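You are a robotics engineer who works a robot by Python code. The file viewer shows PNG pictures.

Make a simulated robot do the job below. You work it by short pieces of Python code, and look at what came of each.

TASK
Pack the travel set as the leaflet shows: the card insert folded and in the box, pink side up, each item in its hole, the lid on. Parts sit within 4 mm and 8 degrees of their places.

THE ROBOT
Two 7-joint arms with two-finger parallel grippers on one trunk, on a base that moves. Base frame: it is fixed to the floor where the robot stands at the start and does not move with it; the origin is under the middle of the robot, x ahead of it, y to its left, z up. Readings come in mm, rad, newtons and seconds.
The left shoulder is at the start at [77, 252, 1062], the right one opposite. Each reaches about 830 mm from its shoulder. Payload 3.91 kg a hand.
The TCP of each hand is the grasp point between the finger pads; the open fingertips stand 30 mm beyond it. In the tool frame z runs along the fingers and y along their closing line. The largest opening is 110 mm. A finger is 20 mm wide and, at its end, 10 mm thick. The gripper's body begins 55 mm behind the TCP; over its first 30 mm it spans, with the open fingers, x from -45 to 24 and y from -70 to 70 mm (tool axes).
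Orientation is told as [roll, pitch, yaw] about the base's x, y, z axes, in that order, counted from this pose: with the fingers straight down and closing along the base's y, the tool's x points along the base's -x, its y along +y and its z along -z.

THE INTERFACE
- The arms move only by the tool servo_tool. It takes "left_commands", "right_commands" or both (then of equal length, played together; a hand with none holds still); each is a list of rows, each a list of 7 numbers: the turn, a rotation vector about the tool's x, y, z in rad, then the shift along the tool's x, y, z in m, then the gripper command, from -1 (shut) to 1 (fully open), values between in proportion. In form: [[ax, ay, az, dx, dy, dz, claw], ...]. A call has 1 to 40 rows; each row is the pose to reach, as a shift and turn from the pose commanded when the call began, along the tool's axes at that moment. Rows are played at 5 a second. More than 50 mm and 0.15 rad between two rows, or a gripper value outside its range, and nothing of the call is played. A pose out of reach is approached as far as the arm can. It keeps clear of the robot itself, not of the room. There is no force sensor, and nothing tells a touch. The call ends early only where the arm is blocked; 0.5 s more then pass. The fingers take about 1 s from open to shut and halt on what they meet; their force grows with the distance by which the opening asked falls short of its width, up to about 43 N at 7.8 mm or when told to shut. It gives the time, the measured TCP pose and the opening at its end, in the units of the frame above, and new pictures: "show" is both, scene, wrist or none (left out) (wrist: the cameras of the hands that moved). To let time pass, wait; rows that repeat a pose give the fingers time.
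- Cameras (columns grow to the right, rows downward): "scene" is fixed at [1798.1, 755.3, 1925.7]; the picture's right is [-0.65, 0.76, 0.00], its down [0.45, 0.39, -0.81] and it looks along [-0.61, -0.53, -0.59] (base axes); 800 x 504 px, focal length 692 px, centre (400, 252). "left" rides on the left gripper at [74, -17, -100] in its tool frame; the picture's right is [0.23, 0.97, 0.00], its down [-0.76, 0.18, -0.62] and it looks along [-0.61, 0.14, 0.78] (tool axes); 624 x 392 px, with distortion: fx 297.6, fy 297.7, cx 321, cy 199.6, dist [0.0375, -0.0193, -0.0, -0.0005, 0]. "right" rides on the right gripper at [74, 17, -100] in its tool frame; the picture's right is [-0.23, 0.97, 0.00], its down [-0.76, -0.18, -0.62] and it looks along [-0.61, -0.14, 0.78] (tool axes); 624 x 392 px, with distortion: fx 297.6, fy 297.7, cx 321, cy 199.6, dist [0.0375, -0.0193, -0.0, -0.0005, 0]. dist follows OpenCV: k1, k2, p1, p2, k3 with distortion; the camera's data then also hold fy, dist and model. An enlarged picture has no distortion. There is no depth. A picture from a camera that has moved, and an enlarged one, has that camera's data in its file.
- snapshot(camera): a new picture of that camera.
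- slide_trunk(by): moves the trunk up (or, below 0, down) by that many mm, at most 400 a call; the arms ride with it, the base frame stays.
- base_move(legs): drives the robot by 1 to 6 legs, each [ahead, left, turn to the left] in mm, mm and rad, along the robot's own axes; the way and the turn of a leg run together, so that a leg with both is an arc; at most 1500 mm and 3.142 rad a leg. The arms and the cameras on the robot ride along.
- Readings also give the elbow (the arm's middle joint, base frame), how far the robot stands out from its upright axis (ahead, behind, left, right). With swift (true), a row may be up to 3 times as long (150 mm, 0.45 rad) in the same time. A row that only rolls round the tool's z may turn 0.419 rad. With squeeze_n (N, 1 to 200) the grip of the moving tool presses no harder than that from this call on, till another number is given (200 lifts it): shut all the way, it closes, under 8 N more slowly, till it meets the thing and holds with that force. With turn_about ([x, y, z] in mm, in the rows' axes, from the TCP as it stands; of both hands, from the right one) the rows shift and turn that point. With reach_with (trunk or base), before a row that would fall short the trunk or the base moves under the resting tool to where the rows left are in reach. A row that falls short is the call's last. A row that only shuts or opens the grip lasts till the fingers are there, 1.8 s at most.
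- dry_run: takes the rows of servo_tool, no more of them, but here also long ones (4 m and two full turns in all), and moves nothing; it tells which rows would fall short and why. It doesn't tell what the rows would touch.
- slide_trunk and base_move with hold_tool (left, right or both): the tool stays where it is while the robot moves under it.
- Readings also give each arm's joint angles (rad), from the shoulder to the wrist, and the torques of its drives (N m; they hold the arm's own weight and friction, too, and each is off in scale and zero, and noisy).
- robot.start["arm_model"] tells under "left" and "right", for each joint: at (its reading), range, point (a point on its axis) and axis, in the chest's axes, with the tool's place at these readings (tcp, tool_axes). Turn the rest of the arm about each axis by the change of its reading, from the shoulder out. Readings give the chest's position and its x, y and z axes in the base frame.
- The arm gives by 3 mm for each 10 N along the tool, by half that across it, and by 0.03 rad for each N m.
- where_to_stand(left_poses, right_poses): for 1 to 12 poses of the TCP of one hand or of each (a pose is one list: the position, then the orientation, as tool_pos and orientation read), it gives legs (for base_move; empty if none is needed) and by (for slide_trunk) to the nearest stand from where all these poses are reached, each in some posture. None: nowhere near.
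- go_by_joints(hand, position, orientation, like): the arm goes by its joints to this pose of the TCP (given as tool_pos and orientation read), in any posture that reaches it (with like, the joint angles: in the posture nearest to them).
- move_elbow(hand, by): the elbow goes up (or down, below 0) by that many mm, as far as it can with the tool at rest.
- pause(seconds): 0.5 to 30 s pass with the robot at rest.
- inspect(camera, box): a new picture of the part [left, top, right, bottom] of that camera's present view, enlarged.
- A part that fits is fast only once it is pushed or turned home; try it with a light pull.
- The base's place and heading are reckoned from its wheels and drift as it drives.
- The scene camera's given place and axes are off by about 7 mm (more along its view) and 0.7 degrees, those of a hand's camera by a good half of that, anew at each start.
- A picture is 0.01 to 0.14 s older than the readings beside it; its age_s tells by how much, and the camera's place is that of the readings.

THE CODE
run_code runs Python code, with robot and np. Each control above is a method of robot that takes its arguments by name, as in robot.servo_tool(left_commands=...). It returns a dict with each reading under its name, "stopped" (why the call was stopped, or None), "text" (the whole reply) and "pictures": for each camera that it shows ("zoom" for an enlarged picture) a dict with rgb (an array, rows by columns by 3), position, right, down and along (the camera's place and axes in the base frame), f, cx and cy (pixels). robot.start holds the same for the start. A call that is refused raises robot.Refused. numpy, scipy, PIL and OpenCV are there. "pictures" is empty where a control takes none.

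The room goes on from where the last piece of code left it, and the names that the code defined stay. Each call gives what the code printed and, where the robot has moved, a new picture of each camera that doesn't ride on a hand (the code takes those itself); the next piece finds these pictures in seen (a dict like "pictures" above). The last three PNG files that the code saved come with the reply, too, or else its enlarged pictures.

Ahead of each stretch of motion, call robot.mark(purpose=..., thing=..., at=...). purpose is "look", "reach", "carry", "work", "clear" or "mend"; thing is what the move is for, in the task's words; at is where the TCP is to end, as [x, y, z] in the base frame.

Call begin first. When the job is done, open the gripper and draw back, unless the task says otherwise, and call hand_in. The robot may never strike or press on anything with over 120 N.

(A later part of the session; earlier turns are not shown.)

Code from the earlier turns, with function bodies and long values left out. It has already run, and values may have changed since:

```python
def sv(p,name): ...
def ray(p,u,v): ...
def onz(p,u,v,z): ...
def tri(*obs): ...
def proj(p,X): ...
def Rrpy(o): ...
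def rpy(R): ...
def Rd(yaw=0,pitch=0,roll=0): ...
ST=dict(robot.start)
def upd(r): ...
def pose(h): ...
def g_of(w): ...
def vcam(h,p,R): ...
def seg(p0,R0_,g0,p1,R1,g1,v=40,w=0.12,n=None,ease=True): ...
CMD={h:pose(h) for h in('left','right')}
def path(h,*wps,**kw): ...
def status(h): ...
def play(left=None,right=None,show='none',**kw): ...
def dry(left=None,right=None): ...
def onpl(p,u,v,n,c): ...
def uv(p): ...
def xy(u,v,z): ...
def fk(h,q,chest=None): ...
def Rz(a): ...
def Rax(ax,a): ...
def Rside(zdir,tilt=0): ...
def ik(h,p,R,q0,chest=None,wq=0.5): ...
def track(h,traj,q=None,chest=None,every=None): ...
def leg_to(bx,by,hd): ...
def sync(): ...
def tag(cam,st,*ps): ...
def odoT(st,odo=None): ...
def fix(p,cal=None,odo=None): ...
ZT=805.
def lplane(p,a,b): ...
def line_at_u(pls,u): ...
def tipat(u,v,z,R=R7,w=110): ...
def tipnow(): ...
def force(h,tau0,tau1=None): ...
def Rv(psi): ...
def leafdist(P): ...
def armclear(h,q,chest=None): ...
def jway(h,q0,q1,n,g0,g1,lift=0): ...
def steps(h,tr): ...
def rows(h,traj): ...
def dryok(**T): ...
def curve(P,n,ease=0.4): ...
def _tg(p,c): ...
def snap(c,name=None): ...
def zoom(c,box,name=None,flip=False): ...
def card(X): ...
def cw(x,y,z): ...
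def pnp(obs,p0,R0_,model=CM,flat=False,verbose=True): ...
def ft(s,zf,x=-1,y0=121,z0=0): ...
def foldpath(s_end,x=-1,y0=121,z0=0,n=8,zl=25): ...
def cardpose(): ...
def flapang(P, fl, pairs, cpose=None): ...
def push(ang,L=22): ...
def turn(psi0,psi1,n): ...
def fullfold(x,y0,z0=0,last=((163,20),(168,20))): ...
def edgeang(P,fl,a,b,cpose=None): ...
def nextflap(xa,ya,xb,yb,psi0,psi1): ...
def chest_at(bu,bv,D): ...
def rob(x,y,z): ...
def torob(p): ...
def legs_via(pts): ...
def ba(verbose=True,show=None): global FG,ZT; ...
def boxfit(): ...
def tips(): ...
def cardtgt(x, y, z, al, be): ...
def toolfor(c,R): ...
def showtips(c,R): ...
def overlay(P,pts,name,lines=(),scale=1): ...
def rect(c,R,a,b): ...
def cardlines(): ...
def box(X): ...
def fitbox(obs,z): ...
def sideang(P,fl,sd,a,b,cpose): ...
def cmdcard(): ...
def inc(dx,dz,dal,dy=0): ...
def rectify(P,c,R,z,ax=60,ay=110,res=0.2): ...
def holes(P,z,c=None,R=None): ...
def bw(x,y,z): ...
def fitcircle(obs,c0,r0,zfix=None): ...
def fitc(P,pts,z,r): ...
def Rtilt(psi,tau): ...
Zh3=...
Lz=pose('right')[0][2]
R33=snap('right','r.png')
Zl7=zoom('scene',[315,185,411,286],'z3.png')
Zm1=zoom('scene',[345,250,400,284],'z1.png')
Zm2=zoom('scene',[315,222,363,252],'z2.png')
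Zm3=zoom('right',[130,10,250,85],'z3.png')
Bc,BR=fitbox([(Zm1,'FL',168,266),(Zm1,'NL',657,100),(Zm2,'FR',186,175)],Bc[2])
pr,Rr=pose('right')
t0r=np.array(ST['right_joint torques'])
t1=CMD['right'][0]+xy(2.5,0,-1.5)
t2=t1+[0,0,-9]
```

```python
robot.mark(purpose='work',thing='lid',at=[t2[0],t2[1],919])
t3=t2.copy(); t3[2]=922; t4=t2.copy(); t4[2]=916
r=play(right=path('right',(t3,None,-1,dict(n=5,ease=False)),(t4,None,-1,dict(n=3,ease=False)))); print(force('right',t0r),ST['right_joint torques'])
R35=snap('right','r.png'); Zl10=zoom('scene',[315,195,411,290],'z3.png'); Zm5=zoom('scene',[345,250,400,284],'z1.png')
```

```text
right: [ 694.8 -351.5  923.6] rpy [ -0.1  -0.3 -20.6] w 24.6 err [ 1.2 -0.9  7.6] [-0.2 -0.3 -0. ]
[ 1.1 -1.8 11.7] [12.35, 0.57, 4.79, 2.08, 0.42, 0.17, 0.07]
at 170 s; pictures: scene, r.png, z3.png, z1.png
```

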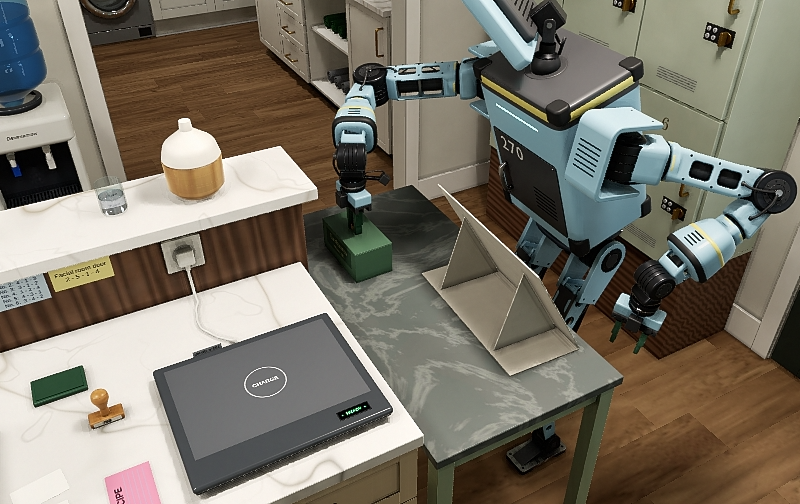

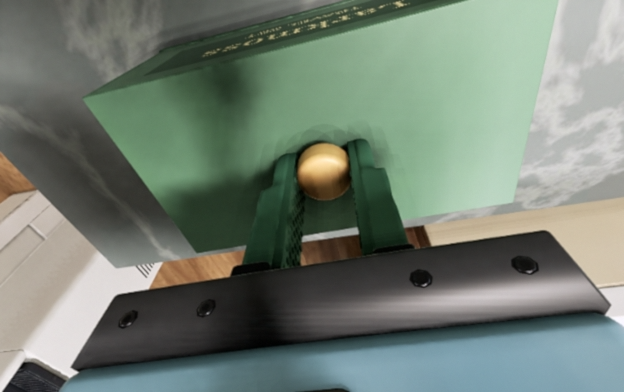

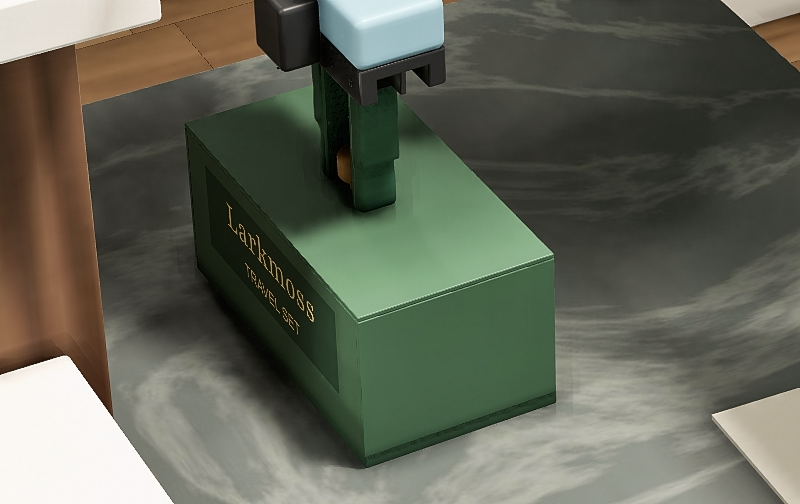

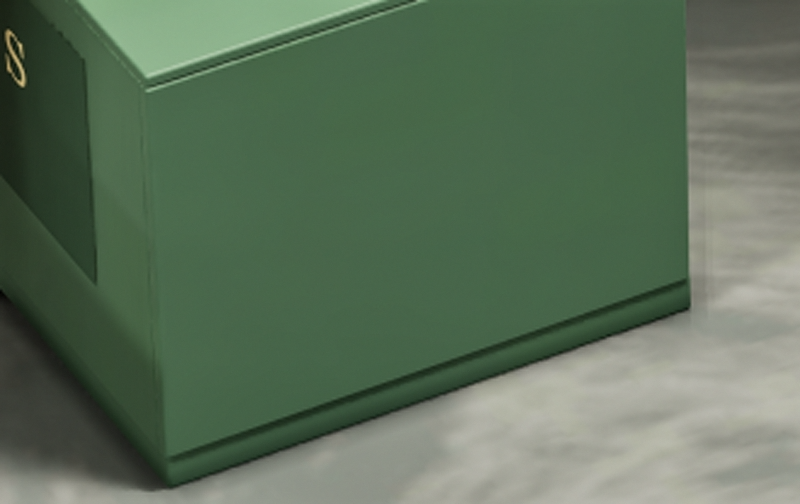

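```python
def zat(P,px,xy_):
    o,d=ray(fix(P),*px); X=Bc+BR@np.r_[xy_,0]; t=((X-o)[:2]@d[:2])/(d[:2]@d[:2]); Y=o+d*t; return round(Y[2]-ZT,1),round(float(np.linalg.norm((Y-X)[:2])),1)
print('flange top',zat(Zm1,(174,433),(49.6,95.6)),zat(Zm1,(660,269),(-49.6,95.6)))
print('base bottom',zat(Zm5,(169,486),(53.6,99.6)),zat(Zm5,(690,308),(-53.6,99.6)))
print('lid bottom',zat(Zm5,(165,457),(53.8,99.8)),zat(Zm5,(688,279),(-53.8,99.8)))
print('lid top',zat(Zl10,(358,316),(53.8,99.8)),zat(Zl10,(554,254),(-53.8,99.8)),zat(Zl10,(185,124),(53.8,-99.8)))
```

```text
flange top (np.float64(8.3), 0.7) (np.float64(8.0), 0.4)
base bottom (np.float64(0.4), 0.1) (np.float64(0.1), 0.4)
lid bottom (np.float64(7.2), 0.5) (np.float64(6.8), 0.2)
lid top (np.float64(92.9), 0.3) (np.float64(91.7), 0.0) (np.float64(91.3), 0.2)
at 170 s; pictures: none, as the robot has not moved
```

```python
robot.mark(purpose='work',thing='lid',at=[t2[0],t2[1],921])
ta=t2.copy(); ta[2]=910.5; tb=t2.copy(); tb[2]=924.5
r=play(right=path('right',(ta,None,-1),n=2)); print(force('right',t0r))
r=play(right=path('right',(tb,None,-1),n=4)); print(force('right',t0r))
Zm6=zoom('scene',[345,250,400,284],'z1.png'); R36=snap('right','r.png')
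```

```text
right: [ 694.7 -351.5  923.5] rpy [ -0.1  -0.5 -20.5] w 24.6 err [ 1.1 -0.9 13. ] [-0.2 -0.5  0.1]
[-0.7 -3.6 22. ]
right: [ 693.6 -350.6  925.6] rpy [  0.1  -0.2 -20.6] w 24.6 err [-0.  -0.   1.1] [-0.  -0.2  0. ]
[ 0.3 -0.5 -0.3]
at 172 s; pictures: scene, z1.png, r.png
```

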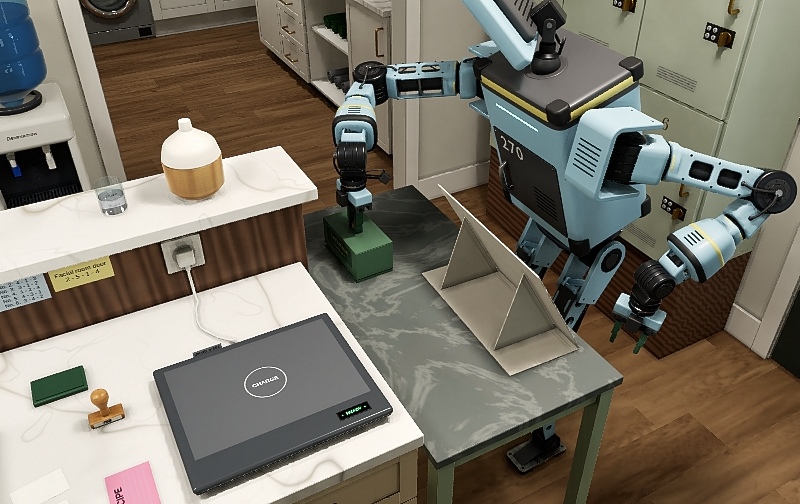

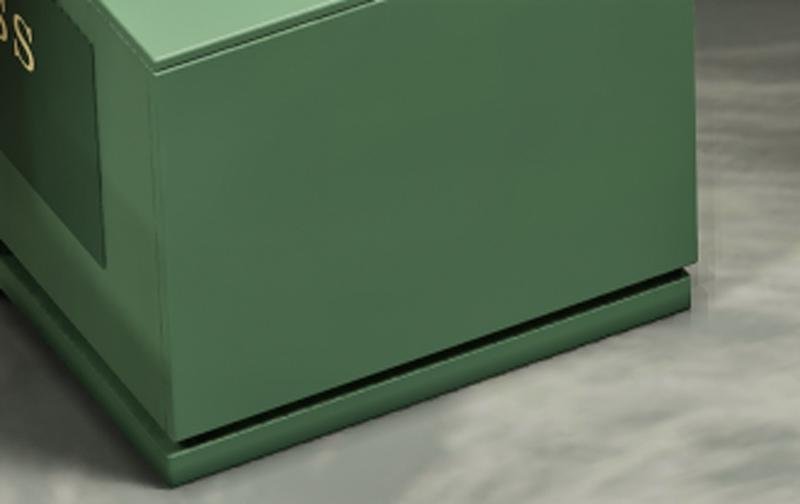

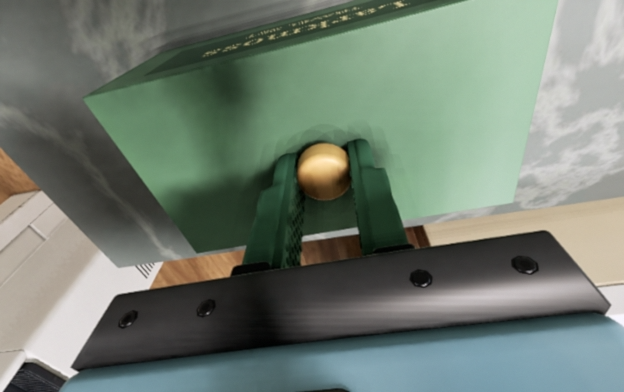

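```python
tc=t2+xy(1.1,-0.6,0); tc[2]=919
robot.mark(purpose='work',thing='lid',at=tc.tolist())
r=play(right=path('right',(tc,None,-1),n=3)); print(force('right',t0r))
end=xy(690,-150,1040)
robot.mark(purpose='clear',thing='lid',at=end.tolist())
r=play(right=path('right',(None,None,g_of(50)),n=1))
P=curve([tc,tc+[0,0,40],end],7)
r=play(right=[(p,CMD['right'][1],g_of(50)+(1-g_of(50))*(i+1)/7) for i,p in enumerate(P)])
R37=snap('right','r.png'); Zl11=zoom('scene',[310,195,420,295],'z3.png'); Zm7=zoom('scene',[345,250,400,284],'z1.png')
```

```text
right: [ 695.2 -351.9  923.9] rpy [  0.1  -0.2 -20.6] w 24.6 err [ 0.8 -0.4  4.9] [-0.  -0.2  0. ]
[-2.2 -1.   5.5]
right: [ 692.9 -354.1  923.1] rpy [ -0.1  -0.3 -20.6] w 49.4 err [-1.5 -2.6  4.1] [-0.2 -0.2  0. ]
right: [ 590.6 -390.8 1042.2] rpy [  0.   -0.4 -20.5] w 110.0 err [ 0.2 -3.5  2.2] [-0.1 -0.4  0.1]
at 175 s; pictures: scene, r.png, z3.png, z1.png
```

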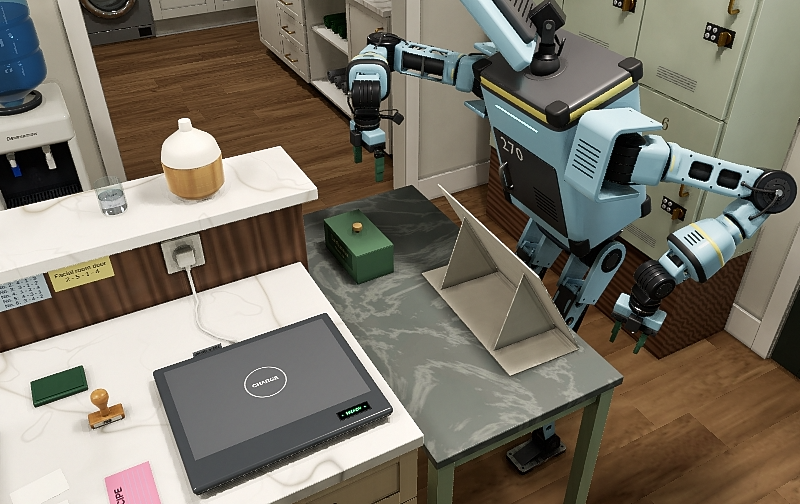

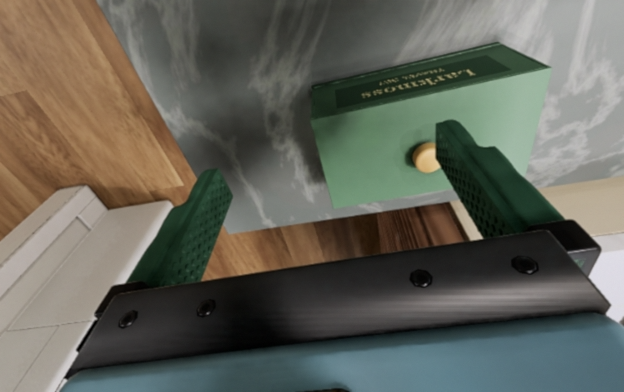

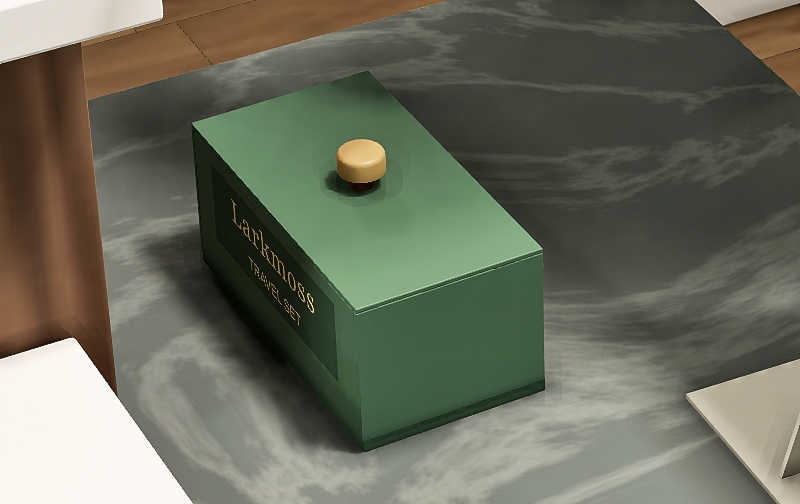

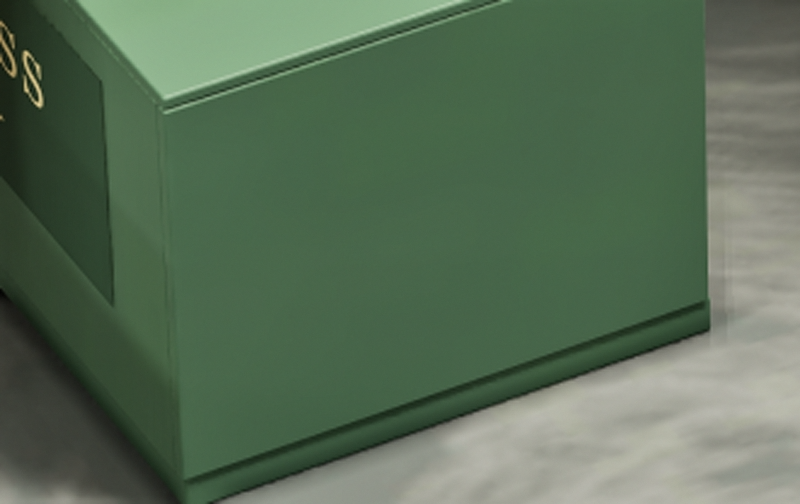

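```python
Za_=zoom('right',[295,30,565,135],'z1.png'); Zb_=zoom('scene',[318,225,400,290],'z2.png')
F=fix(Zl11); T=[onz(F,*p,ZT+92) for p in[(367,70),(192,124),(355,311),(543,249)]]; print('lid centre',uv(np.mean(T,0)),'was',uv(Bc))
print('base corners',[box(onz(F,*p,ZT))[:2] for p in[(364,452),(546,389)]],'lid corners',[box(p)[:2] for p in T[2:]])
```

```text
lid centre [771.3 -70.8 891.1] was [770.8 -78.7 845.4]
base corners [array([ 53.7, 106.8]), array([-54.7, 106.9])] lid corners [array([ 55.5, 108.1]), array([-53.2, 108. ])]
at 175 s; pictures: z1.png, z2.png
```

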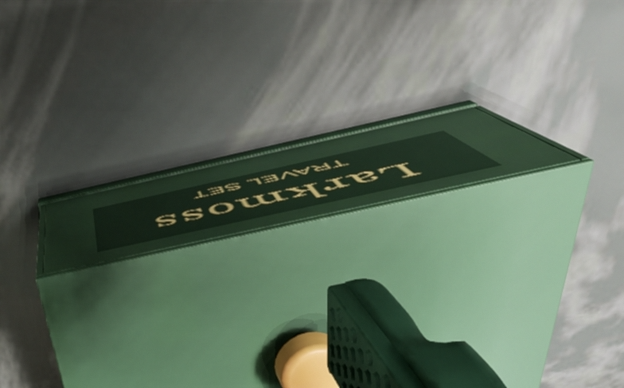

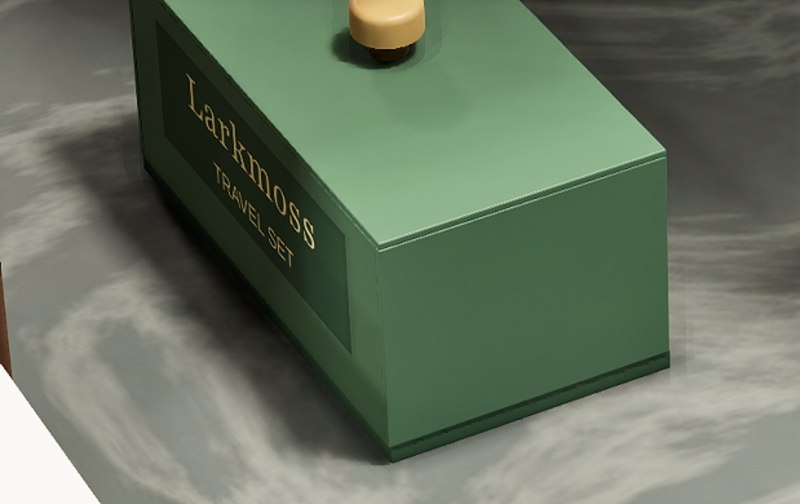

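Request:
hand_in()

```text
Handed in.
```

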